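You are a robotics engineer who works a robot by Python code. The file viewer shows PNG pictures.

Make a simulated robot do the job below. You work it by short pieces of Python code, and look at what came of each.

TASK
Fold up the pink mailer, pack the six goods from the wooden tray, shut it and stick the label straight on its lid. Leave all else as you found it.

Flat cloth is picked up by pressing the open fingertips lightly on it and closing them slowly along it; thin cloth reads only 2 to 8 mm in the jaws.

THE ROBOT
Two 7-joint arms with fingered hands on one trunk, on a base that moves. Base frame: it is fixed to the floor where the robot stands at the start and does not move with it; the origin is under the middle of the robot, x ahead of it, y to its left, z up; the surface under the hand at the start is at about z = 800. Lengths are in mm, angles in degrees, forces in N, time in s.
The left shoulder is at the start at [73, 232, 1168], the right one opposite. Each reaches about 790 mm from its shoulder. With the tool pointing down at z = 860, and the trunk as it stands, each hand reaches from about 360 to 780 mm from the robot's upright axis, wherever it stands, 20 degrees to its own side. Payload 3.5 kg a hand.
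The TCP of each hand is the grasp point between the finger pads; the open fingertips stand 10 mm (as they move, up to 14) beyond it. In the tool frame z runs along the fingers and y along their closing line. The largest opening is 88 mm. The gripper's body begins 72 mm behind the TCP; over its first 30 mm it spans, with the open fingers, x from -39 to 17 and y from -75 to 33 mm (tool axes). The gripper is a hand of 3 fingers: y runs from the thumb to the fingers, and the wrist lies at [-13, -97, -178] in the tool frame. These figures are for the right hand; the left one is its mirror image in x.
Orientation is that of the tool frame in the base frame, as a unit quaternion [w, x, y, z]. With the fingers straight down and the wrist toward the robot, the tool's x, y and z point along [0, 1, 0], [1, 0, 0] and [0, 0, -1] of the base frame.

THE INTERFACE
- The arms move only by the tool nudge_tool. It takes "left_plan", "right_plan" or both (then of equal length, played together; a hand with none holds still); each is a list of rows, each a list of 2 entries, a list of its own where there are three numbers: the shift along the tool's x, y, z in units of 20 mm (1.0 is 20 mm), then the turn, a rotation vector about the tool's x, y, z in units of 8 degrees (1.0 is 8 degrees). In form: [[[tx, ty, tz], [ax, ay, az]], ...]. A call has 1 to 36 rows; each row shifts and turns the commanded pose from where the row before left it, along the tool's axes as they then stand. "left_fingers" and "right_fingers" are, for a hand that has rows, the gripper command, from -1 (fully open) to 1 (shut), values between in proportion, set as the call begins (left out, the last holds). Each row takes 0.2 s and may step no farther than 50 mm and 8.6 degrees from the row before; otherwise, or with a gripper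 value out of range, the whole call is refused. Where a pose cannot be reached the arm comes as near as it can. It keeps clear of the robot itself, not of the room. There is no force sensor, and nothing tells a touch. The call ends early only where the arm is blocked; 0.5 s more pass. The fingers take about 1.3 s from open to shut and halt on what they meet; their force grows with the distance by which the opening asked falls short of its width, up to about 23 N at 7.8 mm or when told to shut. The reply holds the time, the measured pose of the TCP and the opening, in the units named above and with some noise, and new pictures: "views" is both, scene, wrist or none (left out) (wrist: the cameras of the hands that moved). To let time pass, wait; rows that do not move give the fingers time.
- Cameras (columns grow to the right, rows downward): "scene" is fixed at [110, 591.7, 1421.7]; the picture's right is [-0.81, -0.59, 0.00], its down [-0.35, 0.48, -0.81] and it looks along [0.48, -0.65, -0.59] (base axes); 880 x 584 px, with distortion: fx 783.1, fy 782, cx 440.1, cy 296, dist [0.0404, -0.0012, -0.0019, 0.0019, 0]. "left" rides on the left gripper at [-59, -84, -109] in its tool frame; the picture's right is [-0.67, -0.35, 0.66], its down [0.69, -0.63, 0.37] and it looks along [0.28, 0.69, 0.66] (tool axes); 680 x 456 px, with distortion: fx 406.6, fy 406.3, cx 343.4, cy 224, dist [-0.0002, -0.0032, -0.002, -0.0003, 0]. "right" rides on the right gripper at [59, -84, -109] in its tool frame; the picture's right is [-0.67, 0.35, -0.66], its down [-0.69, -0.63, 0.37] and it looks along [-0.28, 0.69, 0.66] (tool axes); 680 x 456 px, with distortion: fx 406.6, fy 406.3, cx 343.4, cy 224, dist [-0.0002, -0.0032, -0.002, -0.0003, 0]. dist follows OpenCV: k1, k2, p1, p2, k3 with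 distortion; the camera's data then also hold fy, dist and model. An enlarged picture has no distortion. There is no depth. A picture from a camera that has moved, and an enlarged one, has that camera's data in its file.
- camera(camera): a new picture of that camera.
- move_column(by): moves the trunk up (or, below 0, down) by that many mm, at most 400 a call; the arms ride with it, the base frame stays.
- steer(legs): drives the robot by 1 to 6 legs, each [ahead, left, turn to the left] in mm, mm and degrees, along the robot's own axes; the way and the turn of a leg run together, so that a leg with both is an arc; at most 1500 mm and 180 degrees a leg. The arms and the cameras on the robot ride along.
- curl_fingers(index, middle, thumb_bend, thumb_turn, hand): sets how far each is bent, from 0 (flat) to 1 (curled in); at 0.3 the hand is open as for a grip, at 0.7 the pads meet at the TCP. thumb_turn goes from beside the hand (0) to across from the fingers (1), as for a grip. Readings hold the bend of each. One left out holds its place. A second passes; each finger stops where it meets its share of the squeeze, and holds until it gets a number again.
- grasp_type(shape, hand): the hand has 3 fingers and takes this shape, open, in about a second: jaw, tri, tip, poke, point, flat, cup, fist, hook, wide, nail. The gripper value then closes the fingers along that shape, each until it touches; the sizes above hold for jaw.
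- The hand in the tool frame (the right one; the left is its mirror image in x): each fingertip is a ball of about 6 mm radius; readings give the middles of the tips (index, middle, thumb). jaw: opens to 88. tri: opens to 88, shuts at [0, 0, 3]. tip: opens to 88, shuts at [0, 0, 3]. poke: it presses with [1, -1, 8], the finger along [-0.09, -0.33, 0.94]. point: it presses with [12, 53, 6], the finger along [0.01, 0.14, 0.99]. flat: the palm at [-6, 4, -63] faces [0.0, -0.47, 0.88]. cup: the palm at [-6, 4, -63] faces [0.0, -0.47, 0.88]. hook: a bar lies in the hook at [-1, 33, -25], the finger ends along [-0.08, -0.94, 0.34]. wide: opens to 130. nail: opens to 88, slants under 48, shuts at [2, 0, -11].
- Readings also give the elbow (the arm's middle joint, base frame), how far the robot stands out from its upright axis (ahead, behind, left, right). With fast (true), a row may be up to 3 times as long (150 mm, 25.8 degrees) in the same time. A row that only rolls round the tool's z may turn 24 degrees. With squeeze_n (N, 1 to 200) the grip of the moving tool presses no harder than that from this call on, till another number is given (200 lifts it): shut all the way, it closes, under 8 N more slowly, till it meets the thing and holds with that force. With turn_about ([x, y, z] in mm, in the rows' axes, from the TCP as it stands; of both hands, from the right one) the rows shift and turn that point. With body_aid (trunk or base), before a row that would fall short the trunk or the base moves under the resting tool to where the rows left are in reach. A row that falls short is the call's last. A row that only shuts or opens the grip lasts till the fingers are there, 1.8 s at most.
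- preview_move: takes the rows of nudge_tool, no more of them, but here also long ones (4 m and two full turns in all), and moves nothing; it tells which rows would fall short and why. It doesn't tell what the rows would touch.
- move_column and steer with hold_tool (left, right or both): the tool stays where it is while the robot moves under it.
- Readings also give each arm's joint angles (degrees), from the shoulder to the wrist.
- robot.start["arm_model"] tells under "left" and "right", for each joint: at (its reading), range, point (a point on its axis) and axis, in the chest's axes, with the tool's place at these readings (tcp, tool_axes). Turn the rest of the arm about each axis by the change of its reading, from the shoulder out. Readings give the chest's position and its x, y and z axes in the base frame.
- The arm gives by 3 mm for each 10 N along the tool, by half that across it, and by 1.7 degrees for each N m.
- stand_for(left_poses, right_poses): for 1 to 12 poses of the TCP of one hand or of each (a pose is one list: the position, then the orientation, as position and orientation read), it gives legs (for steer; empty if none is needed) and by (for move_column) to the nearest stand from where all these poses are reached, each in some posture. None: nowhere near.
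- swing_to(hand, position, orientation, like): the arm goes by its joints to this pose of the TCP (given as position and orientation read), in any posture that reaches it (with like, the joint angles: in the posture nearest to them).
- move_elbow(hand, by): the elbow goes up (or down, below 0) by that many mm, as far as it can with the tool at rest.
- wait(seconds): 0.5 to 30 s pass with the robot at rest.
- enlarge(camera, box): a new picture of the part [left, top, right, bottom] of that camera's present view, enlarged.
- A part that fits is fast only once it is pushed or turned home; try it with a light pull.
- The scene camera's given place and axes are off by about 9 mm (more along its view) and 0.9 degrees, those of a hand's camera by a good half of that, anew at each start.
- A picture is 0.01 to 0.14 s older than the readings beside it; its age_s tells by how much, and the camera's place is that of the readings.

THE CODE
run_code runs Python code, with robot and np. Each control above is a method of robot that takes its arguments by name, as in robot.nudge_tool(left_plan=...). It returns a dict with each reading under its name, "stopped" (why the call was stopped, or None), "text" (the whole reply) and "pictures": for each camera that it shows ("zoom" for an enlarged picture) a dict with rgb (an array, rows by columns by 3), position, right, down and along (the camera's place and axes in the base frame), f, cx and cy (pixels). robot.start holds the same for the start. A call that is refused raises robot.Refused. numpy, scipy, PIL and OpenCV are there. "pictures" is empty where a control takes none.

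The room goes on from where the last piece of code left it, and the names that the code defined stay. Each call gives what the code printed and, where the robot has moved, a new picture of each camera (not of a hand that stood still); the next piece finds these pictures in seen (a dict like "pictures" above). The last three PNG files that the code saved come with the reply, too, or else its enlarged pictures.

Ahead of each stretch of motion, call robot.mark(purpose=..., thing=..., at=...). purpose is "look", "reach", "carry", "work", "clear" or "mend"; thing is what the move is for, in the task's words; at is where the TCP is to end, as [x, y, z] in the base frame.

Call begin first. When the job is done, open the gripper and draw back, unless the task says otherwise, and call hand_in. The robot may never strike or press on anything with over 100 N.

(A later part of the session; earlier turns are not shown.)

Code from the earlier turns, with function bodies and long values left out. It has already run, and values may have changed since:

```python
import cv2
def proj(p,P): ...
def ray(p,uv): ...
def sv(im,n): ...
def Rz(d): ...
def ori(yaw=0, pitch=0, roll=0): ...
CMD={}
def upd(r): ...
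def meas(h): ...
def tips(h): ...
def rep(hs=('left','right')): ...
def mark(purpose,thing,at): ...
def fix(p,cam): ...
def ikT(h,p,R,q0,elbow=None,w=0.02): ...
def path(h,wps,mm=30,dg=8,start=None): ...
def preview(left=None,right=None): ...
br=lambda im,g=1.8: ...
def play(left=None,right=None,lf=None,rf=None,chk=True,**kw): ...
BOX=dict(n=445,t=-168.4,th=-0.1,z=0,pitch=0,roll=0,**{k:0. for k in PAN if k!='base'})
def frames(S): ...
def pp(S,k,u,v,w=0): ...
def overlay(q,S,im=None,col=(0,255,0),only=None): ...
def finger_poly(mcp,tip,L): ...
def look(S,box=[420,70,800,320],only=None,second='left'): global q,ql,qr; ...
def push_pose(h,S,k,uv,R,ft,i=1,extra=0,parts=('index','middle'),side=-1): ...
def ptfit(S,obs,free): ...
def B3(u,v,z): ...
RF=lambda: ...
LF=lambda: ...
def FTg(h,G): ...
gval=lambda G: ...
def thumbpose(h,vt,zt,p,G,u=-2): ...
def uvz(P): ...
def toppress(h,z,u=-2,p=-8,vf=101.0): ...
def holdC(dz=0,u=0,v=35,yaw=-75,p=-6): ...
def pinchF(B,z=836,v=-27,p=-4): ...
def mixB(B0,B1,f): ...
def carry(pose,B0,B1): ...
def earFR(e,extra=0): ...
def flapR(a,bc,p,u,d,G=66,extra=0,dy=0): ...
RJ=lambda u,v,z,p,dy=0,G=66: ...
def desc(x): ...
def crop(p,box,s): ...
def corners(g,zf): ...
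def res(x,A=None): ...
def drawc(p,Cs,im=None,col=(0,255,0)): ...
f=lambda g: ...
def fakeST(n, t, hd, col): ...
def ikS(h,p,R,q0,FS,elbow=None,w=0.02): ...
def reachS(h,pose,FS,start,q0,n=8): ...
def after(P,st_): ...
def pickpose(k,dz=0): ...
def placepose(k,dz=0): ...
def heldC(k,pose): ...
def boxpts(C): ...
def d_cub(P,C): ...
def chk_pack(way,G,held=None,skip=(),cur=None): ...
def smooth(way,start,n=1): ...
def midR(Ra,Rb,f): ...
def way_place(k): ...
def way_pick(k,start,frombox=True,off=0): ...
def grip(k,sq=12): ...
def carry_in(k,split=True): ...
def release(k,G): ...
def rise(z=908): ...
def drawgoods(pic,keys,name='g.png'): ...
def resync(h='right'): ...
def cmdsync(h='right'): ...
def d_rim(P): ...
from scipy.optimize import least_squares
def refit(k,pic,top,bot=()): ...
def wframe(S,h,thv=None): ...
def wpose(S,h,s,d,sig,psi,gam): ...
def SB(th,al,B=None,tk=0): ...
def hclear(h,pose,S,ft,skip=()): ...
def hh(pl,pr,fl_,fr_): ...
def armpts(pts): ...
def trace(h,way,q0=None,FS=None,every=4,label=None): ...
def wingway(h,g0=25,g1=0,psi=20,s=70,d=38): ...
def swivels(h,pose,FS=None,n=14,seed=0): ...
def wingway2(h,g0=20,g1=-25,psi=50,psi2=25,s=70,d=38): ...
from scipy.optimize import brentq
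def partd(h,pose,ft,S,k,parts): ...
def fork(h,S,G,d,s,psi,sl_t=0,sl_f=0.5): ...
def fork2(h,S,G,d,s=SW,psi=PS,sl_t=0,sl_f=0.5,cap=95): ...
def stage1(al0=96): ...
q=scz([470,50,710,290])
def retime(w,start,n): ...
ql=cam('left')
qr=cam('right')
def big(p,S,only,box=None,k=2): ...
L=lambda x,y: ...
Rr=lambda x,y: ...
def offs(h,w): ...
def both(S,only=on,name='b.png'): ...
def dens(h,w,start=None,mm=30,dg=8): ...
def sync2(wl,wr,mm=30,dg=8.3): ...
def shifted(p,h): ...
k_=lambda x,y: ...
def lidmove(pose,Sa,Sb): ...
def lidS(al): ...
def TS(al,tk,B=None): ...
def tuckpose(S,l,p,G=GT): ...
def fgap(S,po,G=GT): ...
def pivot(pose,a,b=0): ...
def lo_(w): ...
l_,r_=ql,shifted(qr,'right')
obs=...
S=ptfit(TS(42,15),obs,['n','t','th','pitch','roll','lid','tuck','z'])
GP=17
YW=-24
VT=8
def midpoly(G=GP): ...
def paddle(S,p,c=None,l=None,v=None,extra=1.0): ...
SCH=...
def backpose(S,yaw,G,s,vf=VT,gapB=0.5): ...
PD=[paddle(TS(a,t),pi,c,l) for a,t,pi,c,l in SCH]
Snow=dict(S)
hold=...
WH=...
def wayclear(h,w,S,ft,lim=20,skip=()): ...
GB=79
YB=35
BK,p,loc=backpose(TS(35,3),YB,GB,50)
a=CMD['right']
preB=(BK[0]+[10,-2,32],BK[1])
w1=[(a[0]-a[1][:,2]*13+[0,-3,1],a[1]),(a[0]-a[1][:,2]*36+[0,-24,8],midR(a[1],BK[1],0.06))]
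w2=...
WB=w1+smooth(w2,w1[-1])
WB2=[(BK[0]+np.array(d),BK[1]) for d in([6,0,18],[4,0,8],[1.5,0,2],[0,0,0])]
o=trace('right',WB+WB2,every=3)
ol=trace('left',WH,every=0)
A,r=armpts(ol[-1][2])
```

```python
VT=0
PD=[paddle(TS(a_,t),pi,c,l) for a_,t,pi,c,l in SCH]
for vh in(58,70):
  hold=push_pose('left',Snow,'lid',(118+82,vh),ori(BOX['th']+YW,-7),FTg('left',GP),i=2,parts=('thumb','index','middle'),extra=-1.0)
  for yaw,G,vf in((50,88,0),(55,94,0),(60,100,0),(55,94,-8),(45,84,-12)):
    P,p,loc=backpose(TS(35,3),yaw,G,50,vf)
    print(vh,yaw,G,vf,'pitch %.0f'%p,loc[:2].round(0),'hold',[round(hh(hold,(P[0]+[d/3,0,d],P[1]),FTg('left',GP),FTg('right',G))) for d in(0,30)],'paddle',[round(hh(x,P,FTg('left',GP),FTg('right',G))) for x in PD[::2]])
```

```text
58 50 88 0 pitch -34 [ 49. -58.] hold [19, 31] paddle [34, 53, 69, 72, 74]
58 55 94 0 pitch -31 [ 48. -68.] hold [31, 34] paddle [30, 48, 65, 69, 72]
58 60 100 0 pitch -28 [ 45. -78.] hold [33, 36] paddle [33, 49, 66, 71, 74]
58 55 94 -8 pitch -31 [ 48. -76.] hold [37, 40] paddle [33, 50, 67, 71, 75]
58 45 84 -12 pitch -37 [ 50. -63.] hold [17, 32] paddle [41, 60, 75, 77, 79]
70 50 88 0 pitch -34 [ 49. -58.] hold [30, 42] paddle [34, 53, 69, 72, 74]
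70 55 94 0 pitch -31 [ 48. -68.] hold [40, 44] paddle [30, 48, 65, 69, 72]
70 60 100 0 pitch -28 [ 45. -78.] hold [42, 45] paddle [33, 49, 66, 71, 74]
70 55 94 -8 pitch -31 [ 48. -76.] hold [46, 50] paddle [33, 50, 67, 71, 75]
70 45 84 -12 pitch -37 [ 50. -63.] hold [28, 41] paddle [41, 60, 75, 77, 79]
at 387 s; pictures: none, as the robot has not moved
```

```python
GB=88; YB=50
hold=push_pose('left',Snow,'lid',(118+82,66),ori(BOX['th']+YW,-7),FTg('left',GP),i=2,parts=('thumb','index','middle'),extra=-0.5)
WH=smooth(path('left',[(hold[0]+[-4,0,58],midR(CMD['left'][1],hold[1],0.8)),(hold[0]+[0,0,22],hold[1]),(hold[0]+[0,0,7],hold[1]),hold],mm=36),CMD['left'])
print(wayclear('left',WH,Snow,FTg('left',GP)),wayclear('left',WH[:3],Snow,FTg('left',60)))
mark('reach','lid of the mailer',hold[0]); play(left=WH,lf=gval(GP)); rep(); print(LF().tolist())
look(Snow,[470,70,760,290],only=['lid','tuck','wL','wR','oL']); both(Snow,only=['lid','tuck','wL','wR','oL','oR','F'])
R_,t_=frames(Snow)['lid']; print(((tips('left')-t_)@R_-[118,0,0]).round(1))
```

```text
{'tuck/thumb': (17, 6), 'lid/thumb': (0, 6)} {'tuck/thumb': (11, 0)}
left 7 rows; ik err 0.0, limit margin 31, elbow t min 118, forearm clear 121, end q [96, 13, -76, 91, 85, -95, 105] elbow [ 483.  161. 1133.]
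left T [ 562.6 -163.8  928.7] err [ 0.8 -0.8 -0.2] rot [-0.1 -0.   0.2] gap 3.1 bend [0.68, 0.69, 0.68, 1.0] 
   tips [[567.4, -171.1, 924.0], [573.1, -158.2, 925.6], [555.6, -161.8, 927.3]] q [97, 13, -77, 92, 86, -95, 106] elb [ 482.  161. 1135.]
right T [ 544.1 -311.   885.8] err [1.5 0.8 0.9] rot [-0.  0. -0.] gap 0.0 bend [0.75, 0.75, 0.58, 1.0] 
   tips [[541.6, -321.3, 882.8], [543.7, -320.8, 892.4], [545.4, -331.5, 883.2]] q [-22, 38, 6, 127, 114, -26, -147] elb [  82. -461.  927.]
[[-5.2, 7.5, 3.8], [8.8, 8.3, 2.1], [-0.5, -7.1, 2.3]]
[[ 69.6  54.  -13.5]
 [ 65.5  66.4 -18.9]
 [ 80.2  64.1  -8.8]]
at 389 s; pictures: scene, left, a.png, b.png
```

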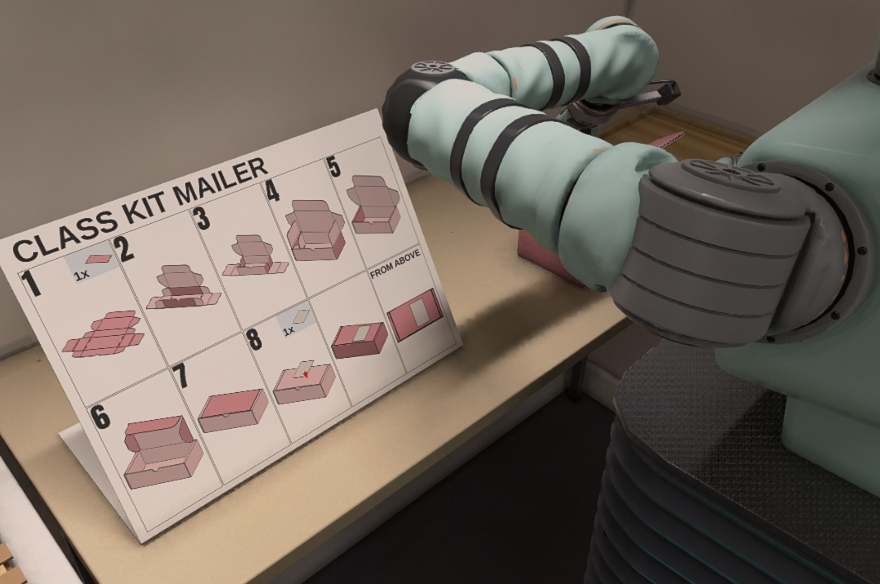

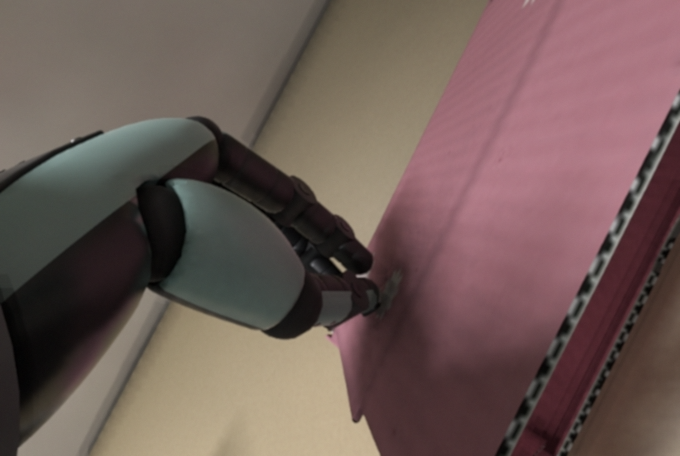

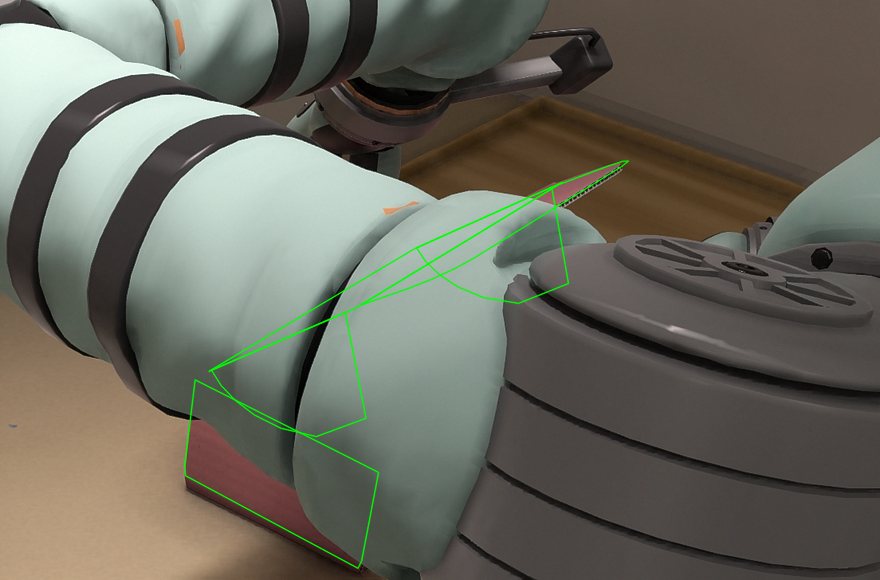

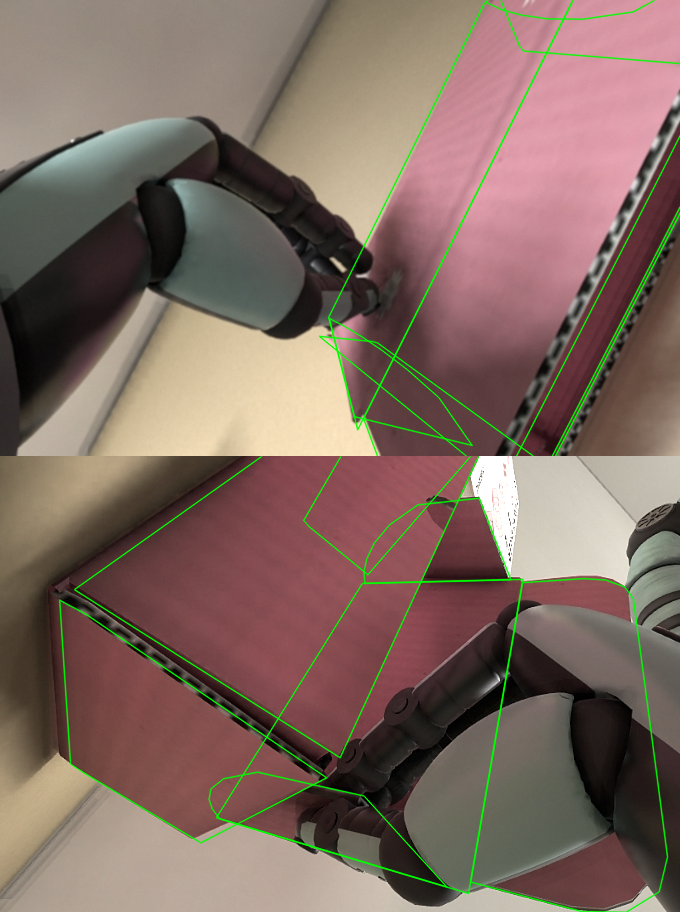

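```python
BK,p,loc=backpose(TS(35,3),YB,GB,50,0)
a=CMD['right']; preB=(BK[0]+[12,-2,30],BK[1])
w1=[(a[0]-a[1][:,2]*13+[0,-3,1],a[1]),(a[0]-a[1][:,2]*36+[0,-26,7],midR(a[1],BK[1],0.06))]
w2=path('right',[(np.array([512,-405,918.]),midR(a[1],BK[1],0.25)),(np.array([572,-398,940.]),midR(a[1],BK[1],0.55)),(np.array([626,-325,932.]),midR(a[1],BK[1],0.85)),preB],start=w1[-1],mm=42,dg=8.3)
WB=w1+smooth(w2,w1[-1]); cl=wayclear('right',WB,TS(41,3),FTg('right',GB)); hc=min(hh(CMD['left'],x,FTg('left',GP),FTg('right',GB)) for x in WB)
print(len(WB),cl,hc)
if min([v[0] for v in cl.values()]+[hc])>=10:
    mark('clear','right wing of the lid',WB[1][0]); play(right=[CMD['right']],rf=gval(48),chk=False); print(RF().tolist())
    assert RF()[2][1]<-20 and RF()[0][1]>17
    mark('reach','back wall of the mailer',BK[0]); play(right=WB,rf=gval(GB)); rep(); cmdsync('right')
    S=TS(41,3); look(S,[470,70,760,290],only=['lid','tuck','wL','wR','oL']); both(S,only=['lid','tuck','B','oL','oR','F'])
```

```text
15 {'lid/middle': (18, 6), 'tuck/middle': (16, 5), 'F/index': (17, 0), 'B/index': (18, 14), 'wR/index': (14, 2), 'lid/index': (18, 14)} 40.201790749530446
[[5.0, 23.6, 2.6], [-9.8, 23.5, 3.0], [-0.2, -24.8, 2.2]]
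right 15 rows; ik err 0.0, limit margin 8, elbow t min -572, forearm clear 117, end q [64, 57, -48, 96, 116, -116, 36] elbow [ 443. -449. 1078.]
left T [ 562.5 -163.7  929. ] err [ 0.7 -0.7  0.1] rot [-0.1 -0.   0.2] gap 3.3 bend [0.68, 0.69, 0.68, 1.0] 
   tips [[567.3, -171.0, 924.3], [573.0, -158.1, 925.9], [554.8, -160.9, 927.9]] q [98, 13, -76, 92, 86, -96, 107] elb [ 487.  164. 1138.]
right T [ 621.  -251.3  905.7] err [-0.4  2.9  0. ] rot [ 0.   0.4 -0.4] gap 76.6 bend [0.36, 0.35, 0.36, 0.98] 
   tips [[636.7, -221.3, 878.3], [649.9, -229.4, 879.1], [598.1, -282.4, 928.8]] q [67, 60, -52, 98, 118, -113, 36] elb [ 446. -454. 1091.]
cmd offset [ 0.1  0.7 -0.1]
at 395 s; pictures: scene, right, a.png, b.png
```

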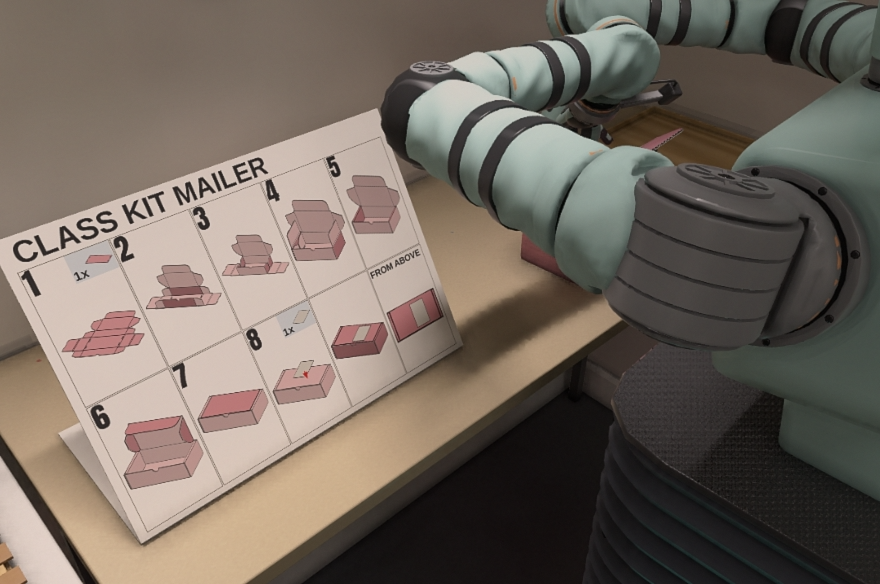

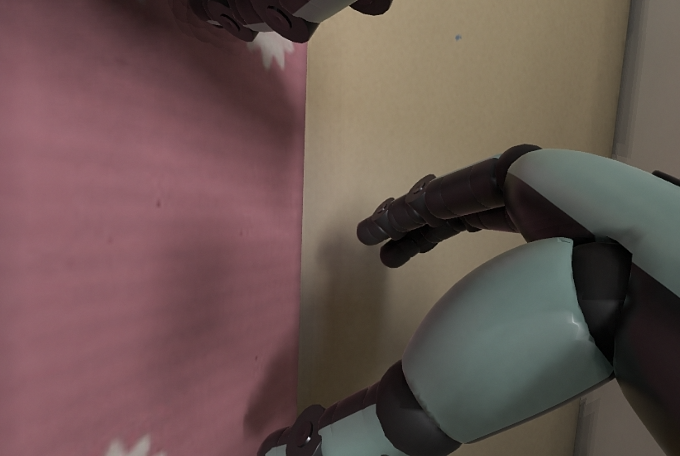

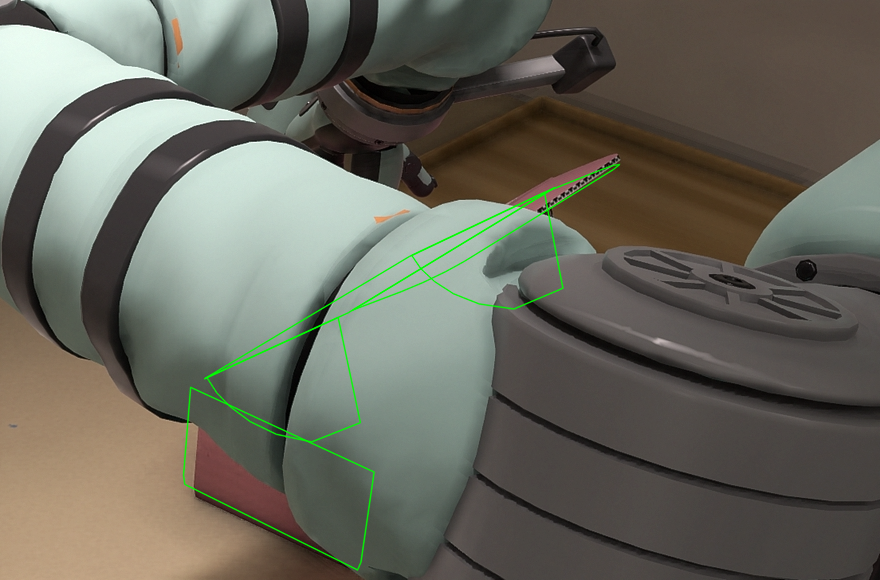

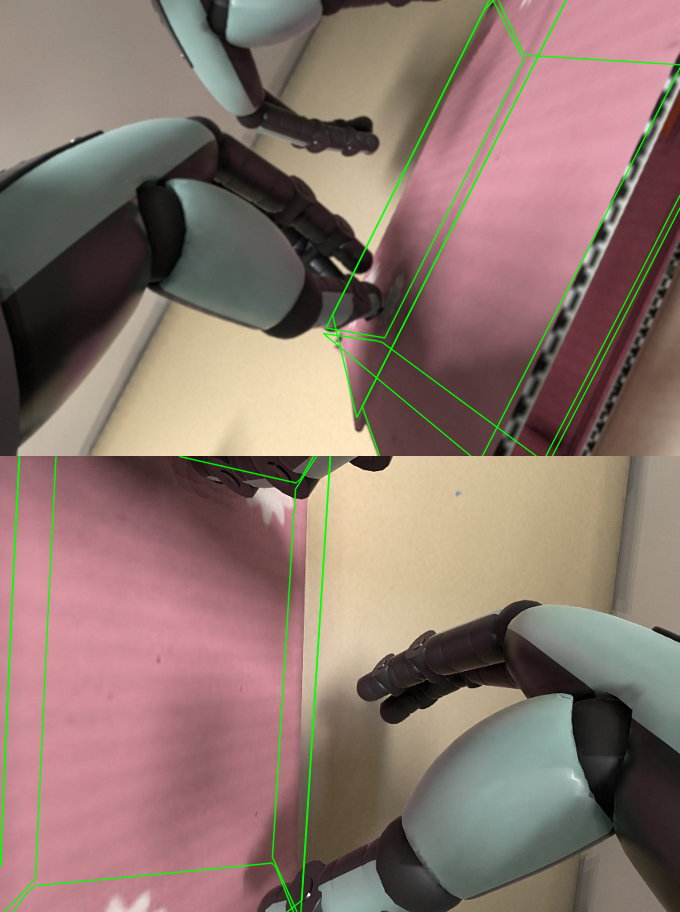

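```python
def lnfit(S,pts,lines,free):
    S=dict(S); x0=np.array([S[k] for k in free],float)
    def f(x):
        S.update(zip(free,x)); r=[]
        for p,k,uvw,px in pts:
            P=pp(S,k,*uvw); r+=list((proj(p,P[None])[0]-np.array(px))*np.linalg.norm(P-p['position'])/p['f'])
        for p,k,a,b_,pxs in lines:
            A,B_=pp(S,k,*a),pp(S,k,*b_)
            for px in pxs:
                nn=np.cross(ray(p,np.array(px,float)),B_-A); r.append((A-p['position'])@nn/np.linalg.norm(nn))
        return np.r_[r,(x-x0)*0.02]
    s=least_squares(f,x0); f(s.x); print({k:round(float(S[k]),1) for k in free},'res',s.fun[:-len(free)].round(1)); return S
pts=[(ql,'B',(118,105,0),(338,345)),(ql,'lid',(227.5,96.5,-1.2),(358,429)),(q,'base',(57.5,109.7,-1),(195,497)),(q,'tuck',(279.5,-81.5,0),(619,157))]
lines=[(qr,'lid',(117,-96,-1.2),(117,96,-1.2),[(307,45),(297,410)]),(ql,'lid',(117,-96,-1.2),(117,96,-1.2),[(490,2),(385,232)]),(ql,'tuck',(282.6,-70,0),(282.6,70,0),[(678,62),(500,452)]),(ql,'F',(-117.7,-100,0),(-117.7,100,0),[(678,215),(565,452)])]
S=lnfit(TS(42,3),pts,lines,['n','t','th','lid','tuck','B'])
both(S,only=['lid','tuck','B','oL','oR','F']); sv(overlay(q,S,br(q['rgb'],1.3),only=['lid','tuck','wL','wR','oL']),'a.png')
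```

```text
{'n': 556.5, 't': -225.2, 'th': 6.4, 'lid': 43.0, 'tuck': 6.5, 'B': 92.2} res [-1.  -1.  -0.5  0.5 -2.8 -1.6  0.7 -2.5  0.   0.7  0.3  0.2 -1.2 -1.4
 -0.6 -2.2]
at 395 s; pictures: b.png, a.png
```

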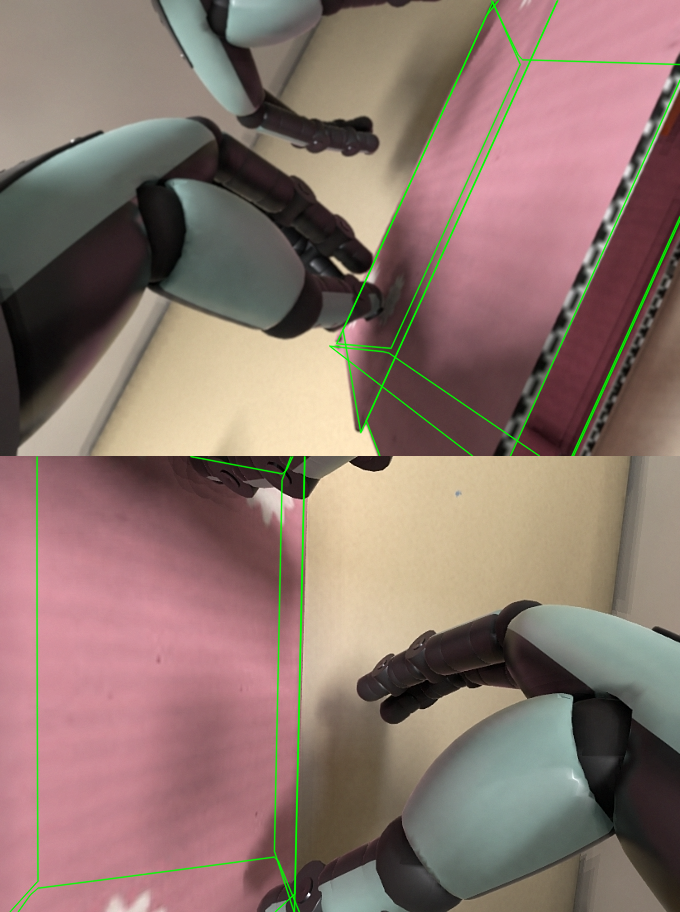

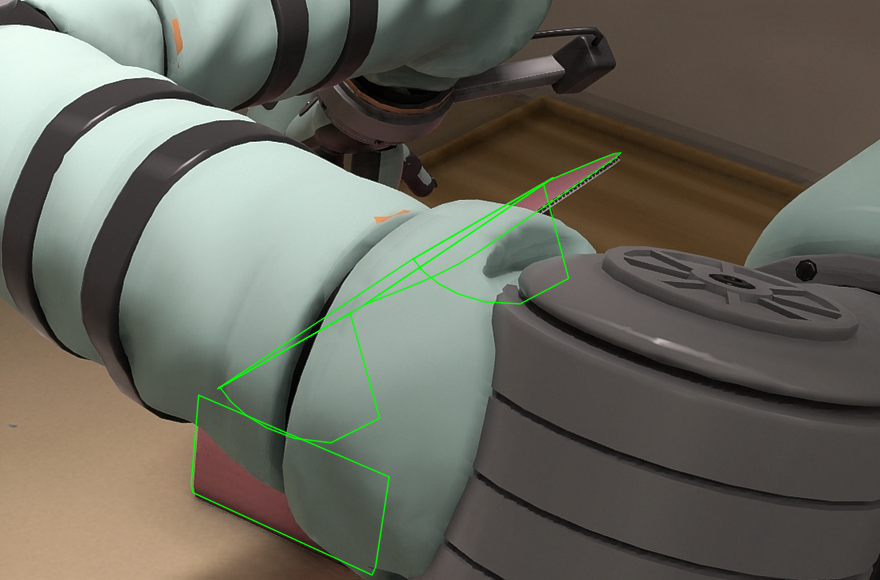

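```python
BOX.update(n=554.6,t=-225.2,th=6.4,B=90,F=85); YW=-26; YB=46
BK,p,loc=backpose(TS(36,4),YB,GB,50,0,gapB=0.5); print(p,loc)
U_=Rz(BOX['th'])@np.array([1.,0,0]); Zv=np.array([0,0,1.])
WB2=[(BK[0]+U_*du+Zv*dz,midR(CMD['right'][1],BK[1],f)) for du,dz,f in((9,19,.5),(5,10,1),(2.5,4,1),(0,0,1))]
SCH=[(36,4,-10,7,None),(35.5,15,-10,7,None),(35,30,-8,7,None),(35,45,-4,6,None),(35,60,0,5,None),(35,74,4,3,None),(35,86,11,None,50),(35,96,16,None,45),(34,104,18,None,40)]
PD=[paddle(TS(a_,t),pi,c,l) for a_,t,pi,c,l in SCH]
sb=(PD[0][0]-U_*9+Zv*3,PD[0][1]); a=CMD['left']
WL=[a]*3+smooth(path('left',[(a[0]+[0,0,22],a[1]),(B3(-35,35,186),midR(a[1],sb[1],0.6)),(sb[0]+Zv*30+U_*12,sb[1]),(sb[0]+Zv*10,sb[1]),sb],mm=38),a)
print(len(WL),wayclear('left',WL[3:],TS(36,4),FTg('left',GP)),wayclear('left',WL[4:],TS(39,4),FTg('left',GP)),wayclear('right',WB2,TS(36,4),FTg('right',GB)))
print('hands',[round(hh(x,WB2[min(i,3)],FTg('left',GP),FTg('right',GB))) for i,x in enumerate(WL+PD)])
o=trace('left',WL+PD,every=4); preview(left=WL+PD,right=WB2)
```

```text
-36.413304432320096 [ 52.8450114  -53.91292776  -9.0002617 ]
11 {'tuck/middle': (8, 7)} {'tuck/thumb': (18, 2), 'tuck/middle': (7, 6)} {'lid/index': (7, 1), 'B/index': (1, 3), 'lid/thumb': (1, 3)}
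hands [26, 20, 18, 8, -9, -19, -7, 14, 36, 46, 49, 41, 48, 58, 66, 72, 76, 72, 71, 69]
l 0 [ 97  13 -76  91  86 -95 106] e 0 m 36(j2) card 118 wr [ 496. -126. 1117.] elb [ 486.  161. 1134.]
l 4 [103  12 -74  92  94 -99 110] e 0 m 35(j2) card 135 wr [ 476. -142. 1159.] elb [ 484.  145. 1165.]
l 8 [ 113    2  -74   92  103 -103  124] e 0 m 25(j2) card 170 wr [ 394. -198. 1177.] elb [ 461.   81. 1197.]
l 12 [ 110   -1  -78   92   98 -101  127] e 0 m 22(j2) card 161 wr [ 383. -202. 1138.] elb [ 460.   73. 1175.]
l 16 [ 106   -4  -89   97   78 -100  139] e 0 m 19(j2) card 150 wr [ 351. -187. 1058.] elb [ 457.   66. 1144.]
l 19 [ 105   -5  -96   98   64 -103  148] e 0 m 18(j2) card 147 wr [ 345. -172. 1019.] elb [ 456.   65. 1137.]
every row is in reach
left fingertips at the last pose, as now bent (base frame): [[434.0, -327.0, 878.0], [441.0, -314.0, 879.0], [422.0, -314.0, 874.0]]
right fingertips at the last pose, as now bent (base frame): [[568.0, -329.0, 848.0], [579.0, -339.0, 849.0], [519.0, -379.0, 901.0]]
at 395 s; pictures: scene
```

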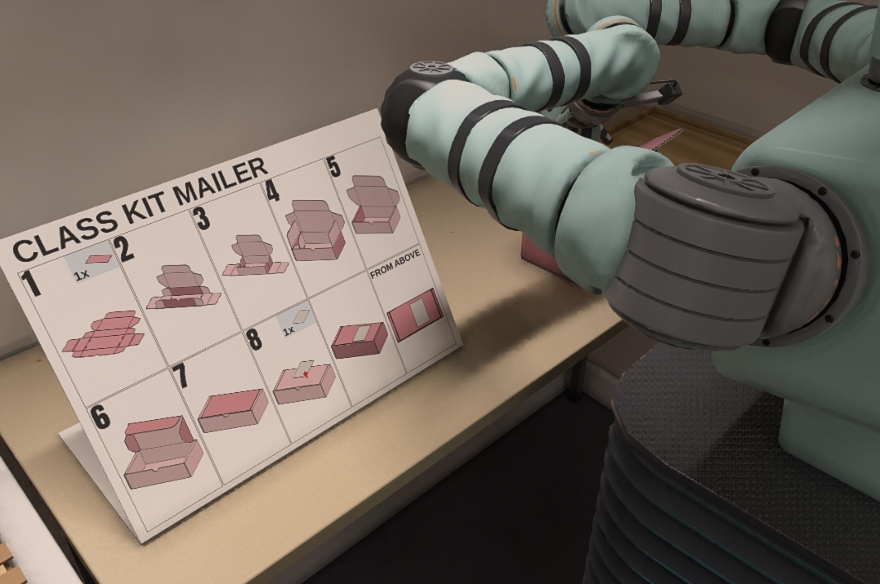

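```python
YB=54; GB=94
BK,p,loc=backpose(TS(36,4),YB,GB,50,-3,gapB=0.5); print(p,loc)
WB2=[(BK[0]+U_*du+Zv*dz,midR(CMD['right'][1],BK[1],f)) for du,dz,f in((10,19,.5),(6,10,1),(2.5,4,1),(0,0,1))]
WL=[a]*2+smooth(path('left',[(a[0]+[-4,3,14],a[1]),(B3(-45,72,180),midR(a[1],sb[1],0.4)),(B3(-92,45,190),midR(a[1],sb[1],0.8)),(sb[0]+Zv*14,sb[1]),sb],mm=40),a)
c1=wayclear('left',WL[3:],TS(38,4),FTg('left',GP)); print(len(WL),c1,wayclear('right',WB2,TS(36,4),FTg('right',GB)))
hc=[round(hh(x,WB2[min(i,3)],FTg('left',GP),FTg('right',GB))) for i,x in enumerate(WL+PD)]; print(hc)
if min(hc)>=15 and min([v[0] for v in c1.values()]+[9])>=5:
    mark('reach','front flap of the lid',sb[0]); play(left=WL,right=WB2,rf=gval(GB)); rep(); cmdsync('left'); cmdsync('right')
    S=TS(36,4); look(S,[470,70,760,290],only=['lid','tuck','wL','wR','oL']); both(S,only=['lid','tuck','B','oL','oR','F'])
```

```text
-32.23158898169406 [ 49.35296636 -69.70961652  -9.00048946]
10 {'tuck/thumb': (19, 1), 'tuck/index': (17, 2), 'tuck/middle': (7, 6)} {'lid/index': (6, 2), 'B/index': (0, 3), 'lid/thumb': (1, 3)}
[37, 34, 39, 34, 34, 34, 36, 36, 39, 40, 32, 39, 49, 58, 65, 69, 67, 67, 66]
left 10 rows; ik err 0.0, limit margin 22, elbow t min 72, forearm clear 118, end q [112, -1, -77, 93, 100, -102, 127] elbow [ 459.   72. 1185.]
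right 4 rows; ik err 0.0, limit margin 42, elbow t min -465, forearm clear 181, end q [60, 60, -49, 102, 111, -108, 28] elbow [ 430. -465. 1066.]
left T [ 437.7 -235.   959.4] err [ 1.6  0.6 -0.7] rot [ 0.  -0.2 -0.2] gap 3.9 bend [0.67, 0.68, 0.68, 1.0] 
   tips [[442.3, -242.2, 954.4], [448.0, -229.4, 955.9], [428.7, -232.3, 959.3]] q [111, 0, -76, 94, 100, -103, 128] elb [ 456.   72. 1185.]
right T [ 605.6 -254.8  876.4] err [0.9 1.6 0.2] rot [-0.1  0.1  0. ] gap 82.6 bend [0.33, 0.33, 0.32, 0.97] 
   tips [[620.5, -219.2, 849.1], [633.0, -226.0, 848.7], [585.3, -290.4, 900.2]] q [60, 59, -48, 102, 112, -109, 29] elb [ 427. -459. 1065.]
cmd offset [ 0.3  0.2 -1.2]
cmd offset [ 0.1 -0.1  0.1]
at 397 s; pictures: scene, right, left, a.png, b.png
```

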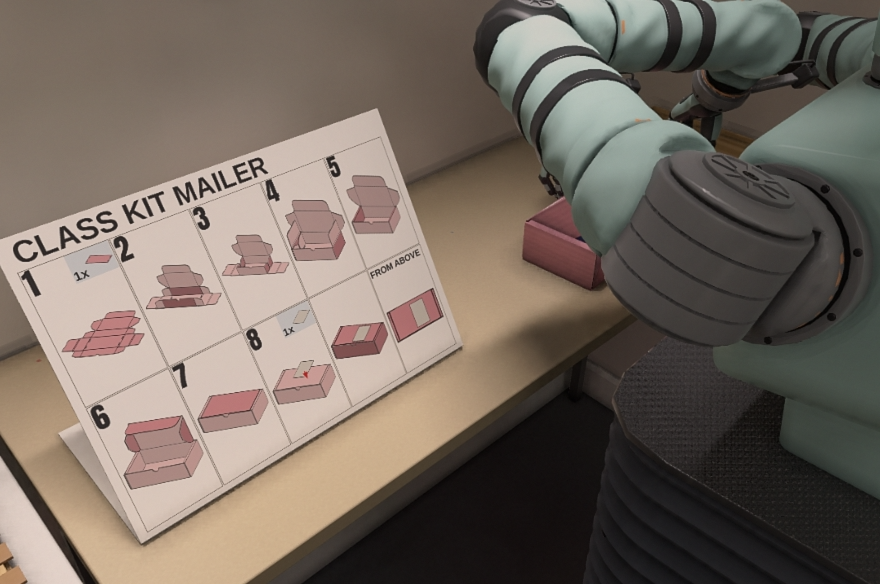

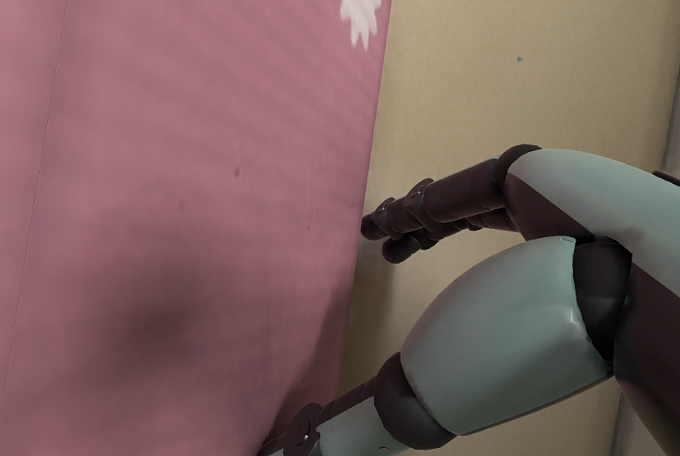

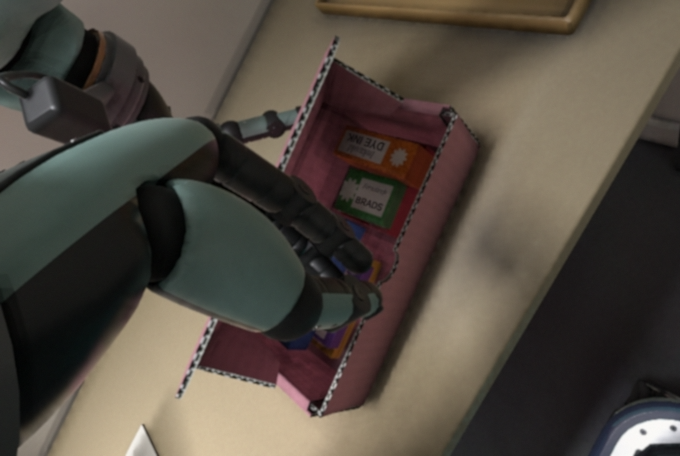

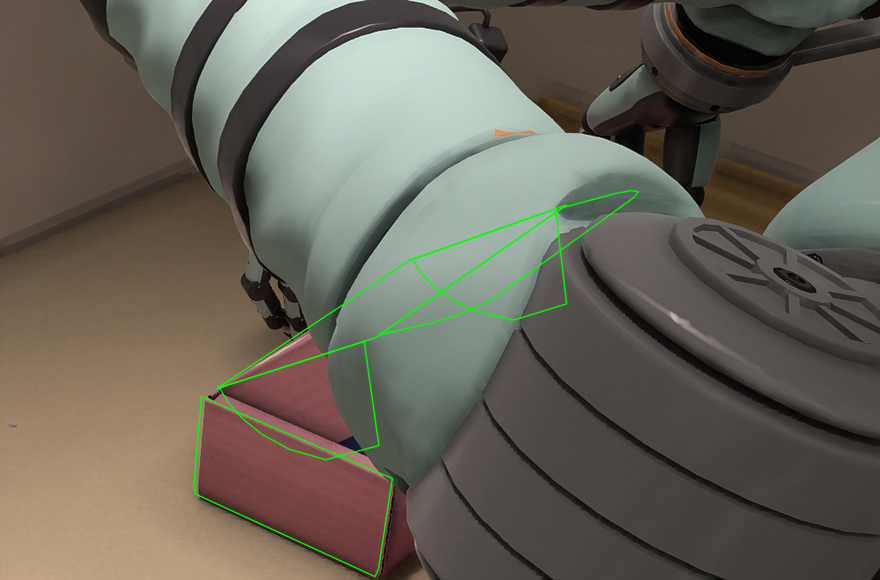

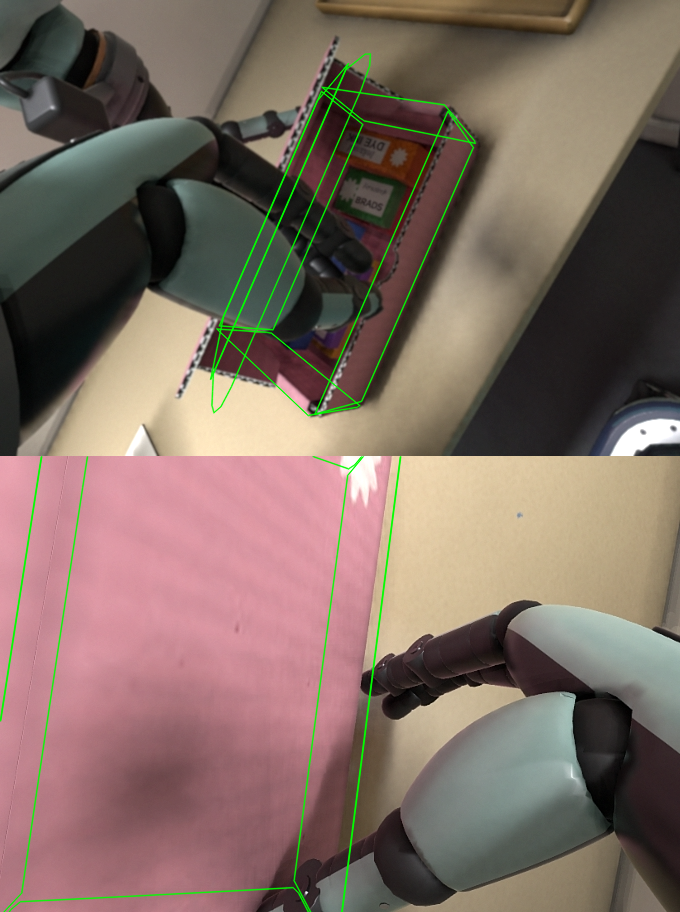

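```python
pts=[(ql,'F',(-117.7,-105,0),(453,111)),(ql,'F',(-117.7,105,0),(321,416)),(ql,'base',(-58,-109.7,0),(477,143)),(ql,'base',(-58,109.7,0),(362,404)),(q,'base',(57.5,109.7,-1),(199,495)),(q,'base',(-57.5,109.7,-1),(381,578)),(q,'oL',(58.3,170.5,-1.2),(205,398)),(ql,'wL',(220.4,96.5,0),(199,367)),(ql,'wR',(220.4,-96.5,0),(336,61))]
lines=[(qr,'lid',(117,-96,-1.2),(117,96,-1.2),[(392,2),(340,393)]),(qr,'lid',(227.5,-96,-1.2),(227.5,96,-1.2),[(68,0),(2,420)]),(ql,'tuck',(282.6,-70,0),(282.6,70,0),[(330,53),(186,380)])]
S=lnfit(TS(42,4),pts,lines,['n','t','th','lid','tuck','B','F'])
both(S,only=['lid','tuck','B','oL','oR','F']); print('alpha',180-S['B']-S['lid'])
for k in('lid','B'):
    R_,t_=frames(S)[k]; print(k,((tips('right')-t_)@R_-[118 if k=='lid' else 57,0,0]).round(1).tolist())
```

```text
{'n': 553.3, 't': -226.6, 'th': 6.6, 'lid': 46.9, 'tuck': -1.0, 'B': 91.7, 'F': 82.5} res [ 0.6 -0.9 -0.5 -0.   1.5 -2.3  0.1  2.5 -1.4  0.5 -1.4  0.7 -0.7 -1.2
  0.1  1.4 -1.  -2.6  1.2  2.2 -1.9 -1.5  0.5 -0.5]
alpha 41.38677294978576
lid [[-18.7, -0.4, 2.4], [-27.7, -8.6, -5.0], [47.4, -67.0, -7.5]]
B [[46.5, -0.4, -12.1], [45.7, -8.6, -23.6], [98.8, -67.0, 29.5]]
at 397 s; pictures: b.png
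```

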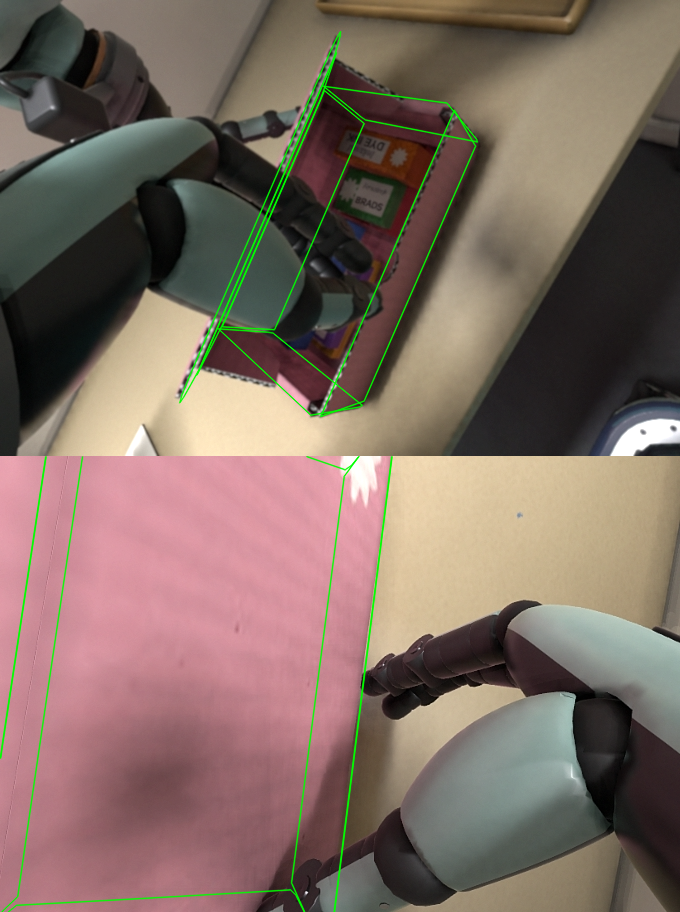

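```python
BOX.update(n=553.0,t=-226.4,th=6.6,B=91.4,F=83.5); U_=Rz(BOX['th'])@np.array([1.,0,0])
SCH=[(35.5,2,-22,3,None),(35,16,-20,4,None),(35,30,-14,5,None),(35,45,-7,5,None),(35,60,-1,5,None),(35,74,4,3,None),(35,86,11,None,50),(35,96,16,None,45),(34,104,18,None,40)]
PD=[paddle(TS(a_,t),pi,c,l,extra=e) for (a_,t,pi,c,l),e in zip(SCH,(1,2.2,2,1.5,1.5,1.5,1.5,1.5,1.5))]
BK2=(CMD['right'][0]-U_*4.8-Zv*4,CMD['right'][1])
a=CMD['left']; w0=[(PD[0][0]-U_*8+Zv*5,midR(a[1],PD[0][1],0.55)),(PD[0][0]-U_*3+Zv*3,PD[0][1])]
print(uvz(a[0]),[uvz(x[0]).tolist() for x in w0+PD])
print([round(hh(x,BK2,FTg('left',GP),FTg('right',GB))) for x in w0+PD], wayclear('left',w0,TS(35.5,1),FTg('left',GP)), wayclear('left',w0[:1],TS(38,1),FTg('left',GP)))
for (a_,t,pi,c,l),P in zip(SCH,PD): print(a_,t,{k:round(float(v),1) for k,v in hclear('left',P,TS(a_,t),FTg('left',GP)).items() if v<15})
zl=fix(robot.enlarge(camera='left',box=[170,100,410,340])['pictures']['zoom'],'left')
im=br(zl['rgb'],1.5); m=meas('left')
for P in midpoly():
    uv=proj(zl,(m[0]+m[1]@P)[None])[0]; cv2.circle(im,tuple(uv.astype(int).tolist()),4,(0,255,0),-1)
for P in finger_poly(np.array([7,21,-67.]),FTg('right',GP)[0],(41,22,13)):
    uv=proj(zl,(m[0]+m[1]@(P*[-1,1,1]))[None])[0]; cv2.circle(im,tuple(uv.astype(int).tolist()),4,(255,255,0),-1)
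sv(im,'a.png')
```

```text
[-117.2    4.3  960.1] [[-115.7, 1.7, 971.3], [-110.7, 1.7, 969.3], [-107.7, 1.7, 966.3], [-114.8, 2.1, 950.7], [-119.1, 2.4, 934.1], [-119.3, 2.2, 916.6], [-115.0, 2.0, 899.8], [-106.9, 1.3, 887.5], [-93.0, 0.4, 884.3], [-83.4, 0.1, 881.1], [-76.5, -0.0, 879.7]]
[26, 16, 13, 24, 38, 50, 60, 65, 63, 63, 61] {'tuck/middle': (3, 1)} {'tuck/middle': (8, 0)}
35.5 2 {'tuck/middle': -0.7}
35 16 {'tuck/middle': -2.1}
35 30 {'tuck/middle': -2.0}
35 45 {'tuck/middle': -1.5}
35 60 {'tuck/middle': -1.5}
35 74 {'tuck/middle': -1.1}
35 86 {'tuck/middle': -1.5}
35 96 {'tuck/middle': -1.5, 'F/middle': 13.2}
34 104 {'lid/middle': 9.5, 'tuck/middle': -1.5, 'F/middle': 10.8}
at 397 s; pictures: a.png
```

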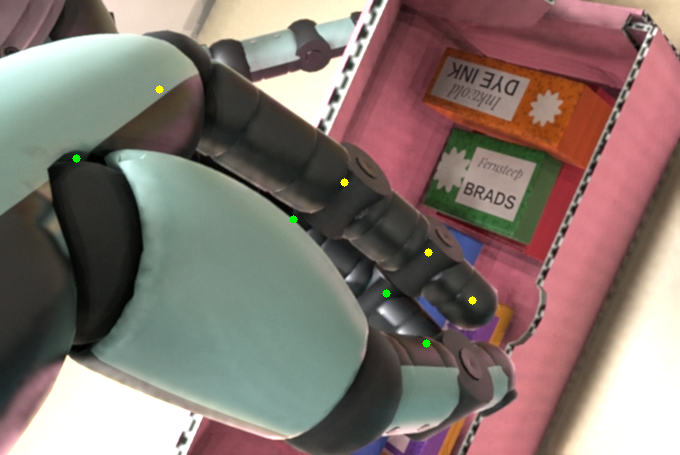

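```python
SCH[0]=(35.5,2,-19,3,None); SCH[1]=(35,16,-18,4,None)
PD=[paddle(TS(a_,t),pi,c,l,extra=e) for (a_,t,pi,c,l),e in zip(SCH,(1,2.2,2,1.5,1.5,1.5,1.5,1.5,1.5))]
w0=[(PD[0][0]-U_*9+Zv*3,midR(a[1],PD[0][1],0.55)),(PD[0][0]-U_*4+Zv*3,PD[0][1])]
WR=[((CMD['right'][0]+BK2[0])/2,BK2[1]),BK2]
mark('work','front flap of the lid',PD[4][0]); play(left=w0+PD[:5],right=WR); rep(); print(LF().tolist(),RF().tolist())
S=TS(35,60); look(S,[470,70,760,290],only=['lid','tuck','wL','wR','oL']); both(S,only=['lid','tuck','B','oL','oR','F'])
```

```text
left 7 rows; ik err 0.0, limit margin 19, elbow t min 66, forearm clear 152, end q [105, -4, -86, 95, 83, -101, 135] elbow [ 456.   66. 1147.]
right 2 rows; ik err 0.0, limit margin 41, elbow t min -465, forearm clear 178, end q [58, 60, -48, 103, 110, -108, 28] elbow [ 425. -465. 1062.]
left T [ 436.7 -239.1  901.6] err [-1.8 -1.5  1.8] rot [ 0.4 -0.3 -0.3] gap 3.0 bend [0.67, 0.71, 0.68, 1.0] 
   tips [[442.0, -246.5, 897.7], [443.0, -232.0, 899.7], [427.9, -236.5, 900.0]] q [114, -4, -90, 96, 86, -93, 137] elb [ 448.   52. 1184.]
right T [ 603.1 -255.1  874.1] err [3.1 1.9 1.9] rot [-0.1 -0.4 -0.8] gap 82.1 bend [0.28, 0.33, 0.32, 0.97] 
   tips [[624.8, -216.6, 846.4], [631.1, -226.6, 846.7], [582.6, -289.9, 897.1]] q [59, 60, -48, 103, 110, -108, 29] elb [ 425. -465. 1062.]
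[[-5.2, 7.5, 3.8], [8.8, 3.5, 1.9], [-0.5, -9.2, 1.7]] [[0.9, 52.2, 0.0], [-9.6, 47.4, 2.7], [0.0, -46.5, 2.0]]
at 400 s; pictures: scene, right, left, a.png, b.png
```

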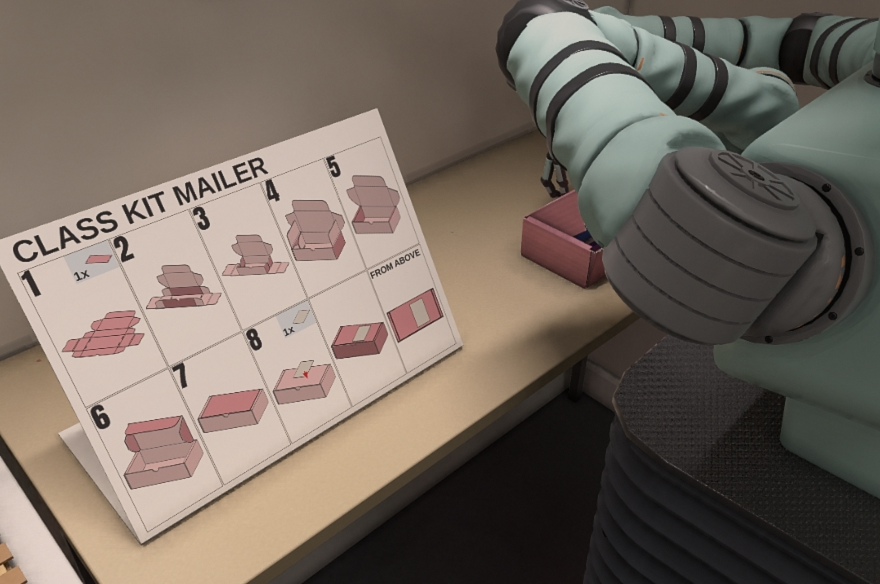

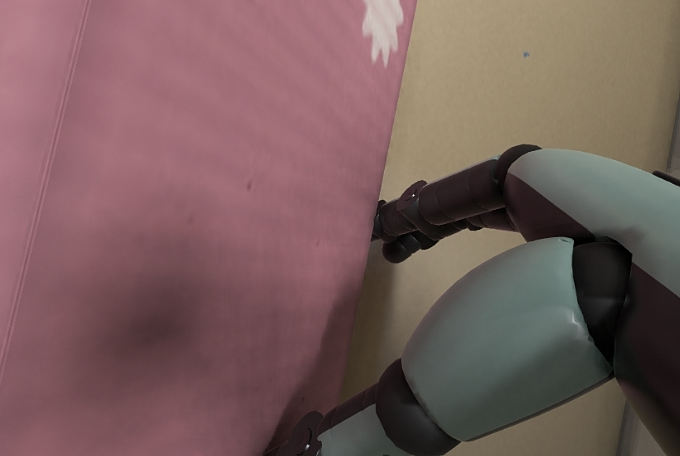

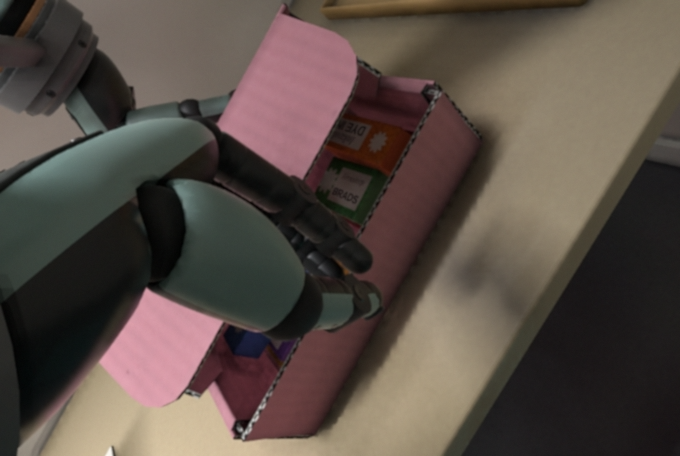

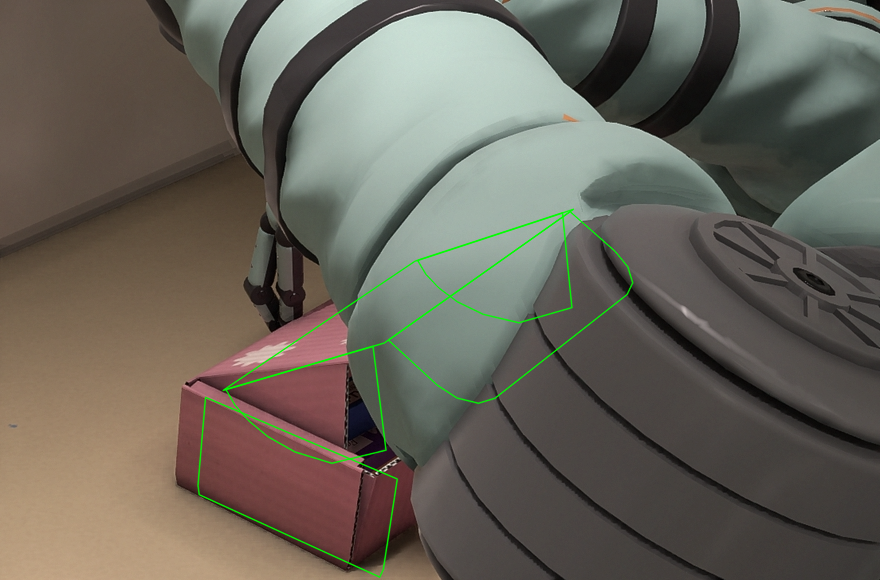

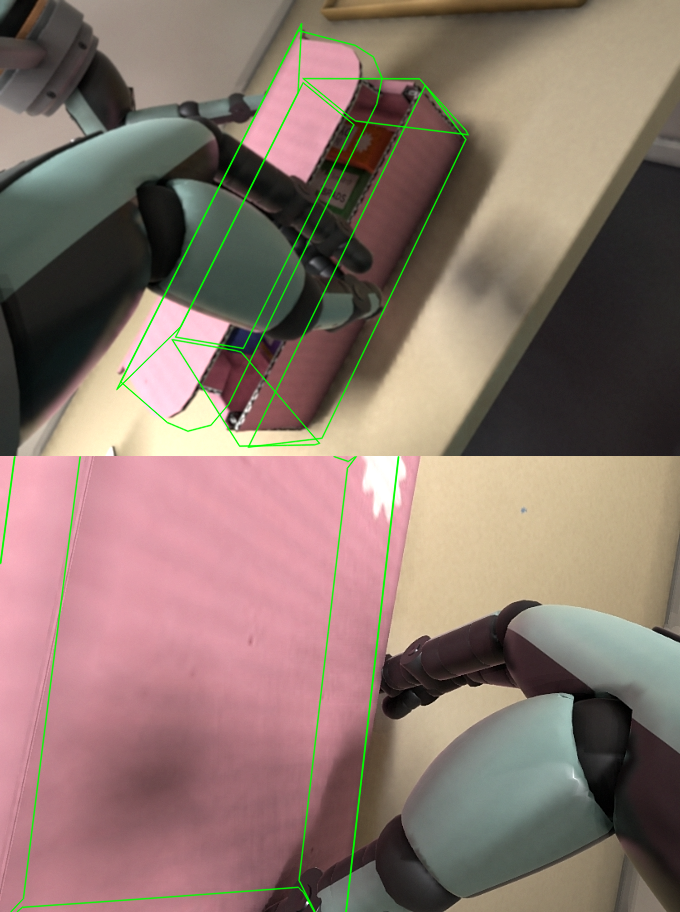

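```python
upd(robot.wait(seconds=0.5)); rep(); print(LF().tolist(),RF().tolist())
look(S,[470,70,760,290],only=['oL'])
sv(cv2.resize(br(ql['rgb'],1.4),None,fx=2,fy=2,interpolation=cv2.INTER_CUBIC),'b.png')
```

```text
left T [ 438.8 -238.7  901.4] err [ 0.3 -1.   1.6] rot [ 0.4 -0.2 -0.2] gap 4.1 bend [0.67, 0.64, 0.68, 1.0] 
   tips [[444.1, -246.0, 897.4], [452.6, -234.1, 896.5], [429.9, -236.0, 899.8]] q [114, -4, -90, 96, 86, -92, 136] elb [ 449.   56. 1187.]
right T [ 601.2 -256.8  873.1] err [1.2 0.2 0.9] rot [-0.1 -0.1 -0.2] gap 81.6 bend [0.36, 0.35, 0.04, 0.99] 
   tips [[613.3, -226.1, 846.8], [627.9, -230.0, 846.4], [582.7, -291.2, 896.0]] q [59, 60, -48, 103, 111, -109, 29] elb [ 427. -465. 1065.]
[[-5.2, 7.5, 3.8], [8.9, 11.6, 4.8], [-0.5, -9.2, 1.7]] [[4.8, 41.6, 4.8], [-9.8, 45.2, 3.1], [-1.1, -45.3, 1.5]]
at 401 s; pictures: scene, a.png, b.png
```

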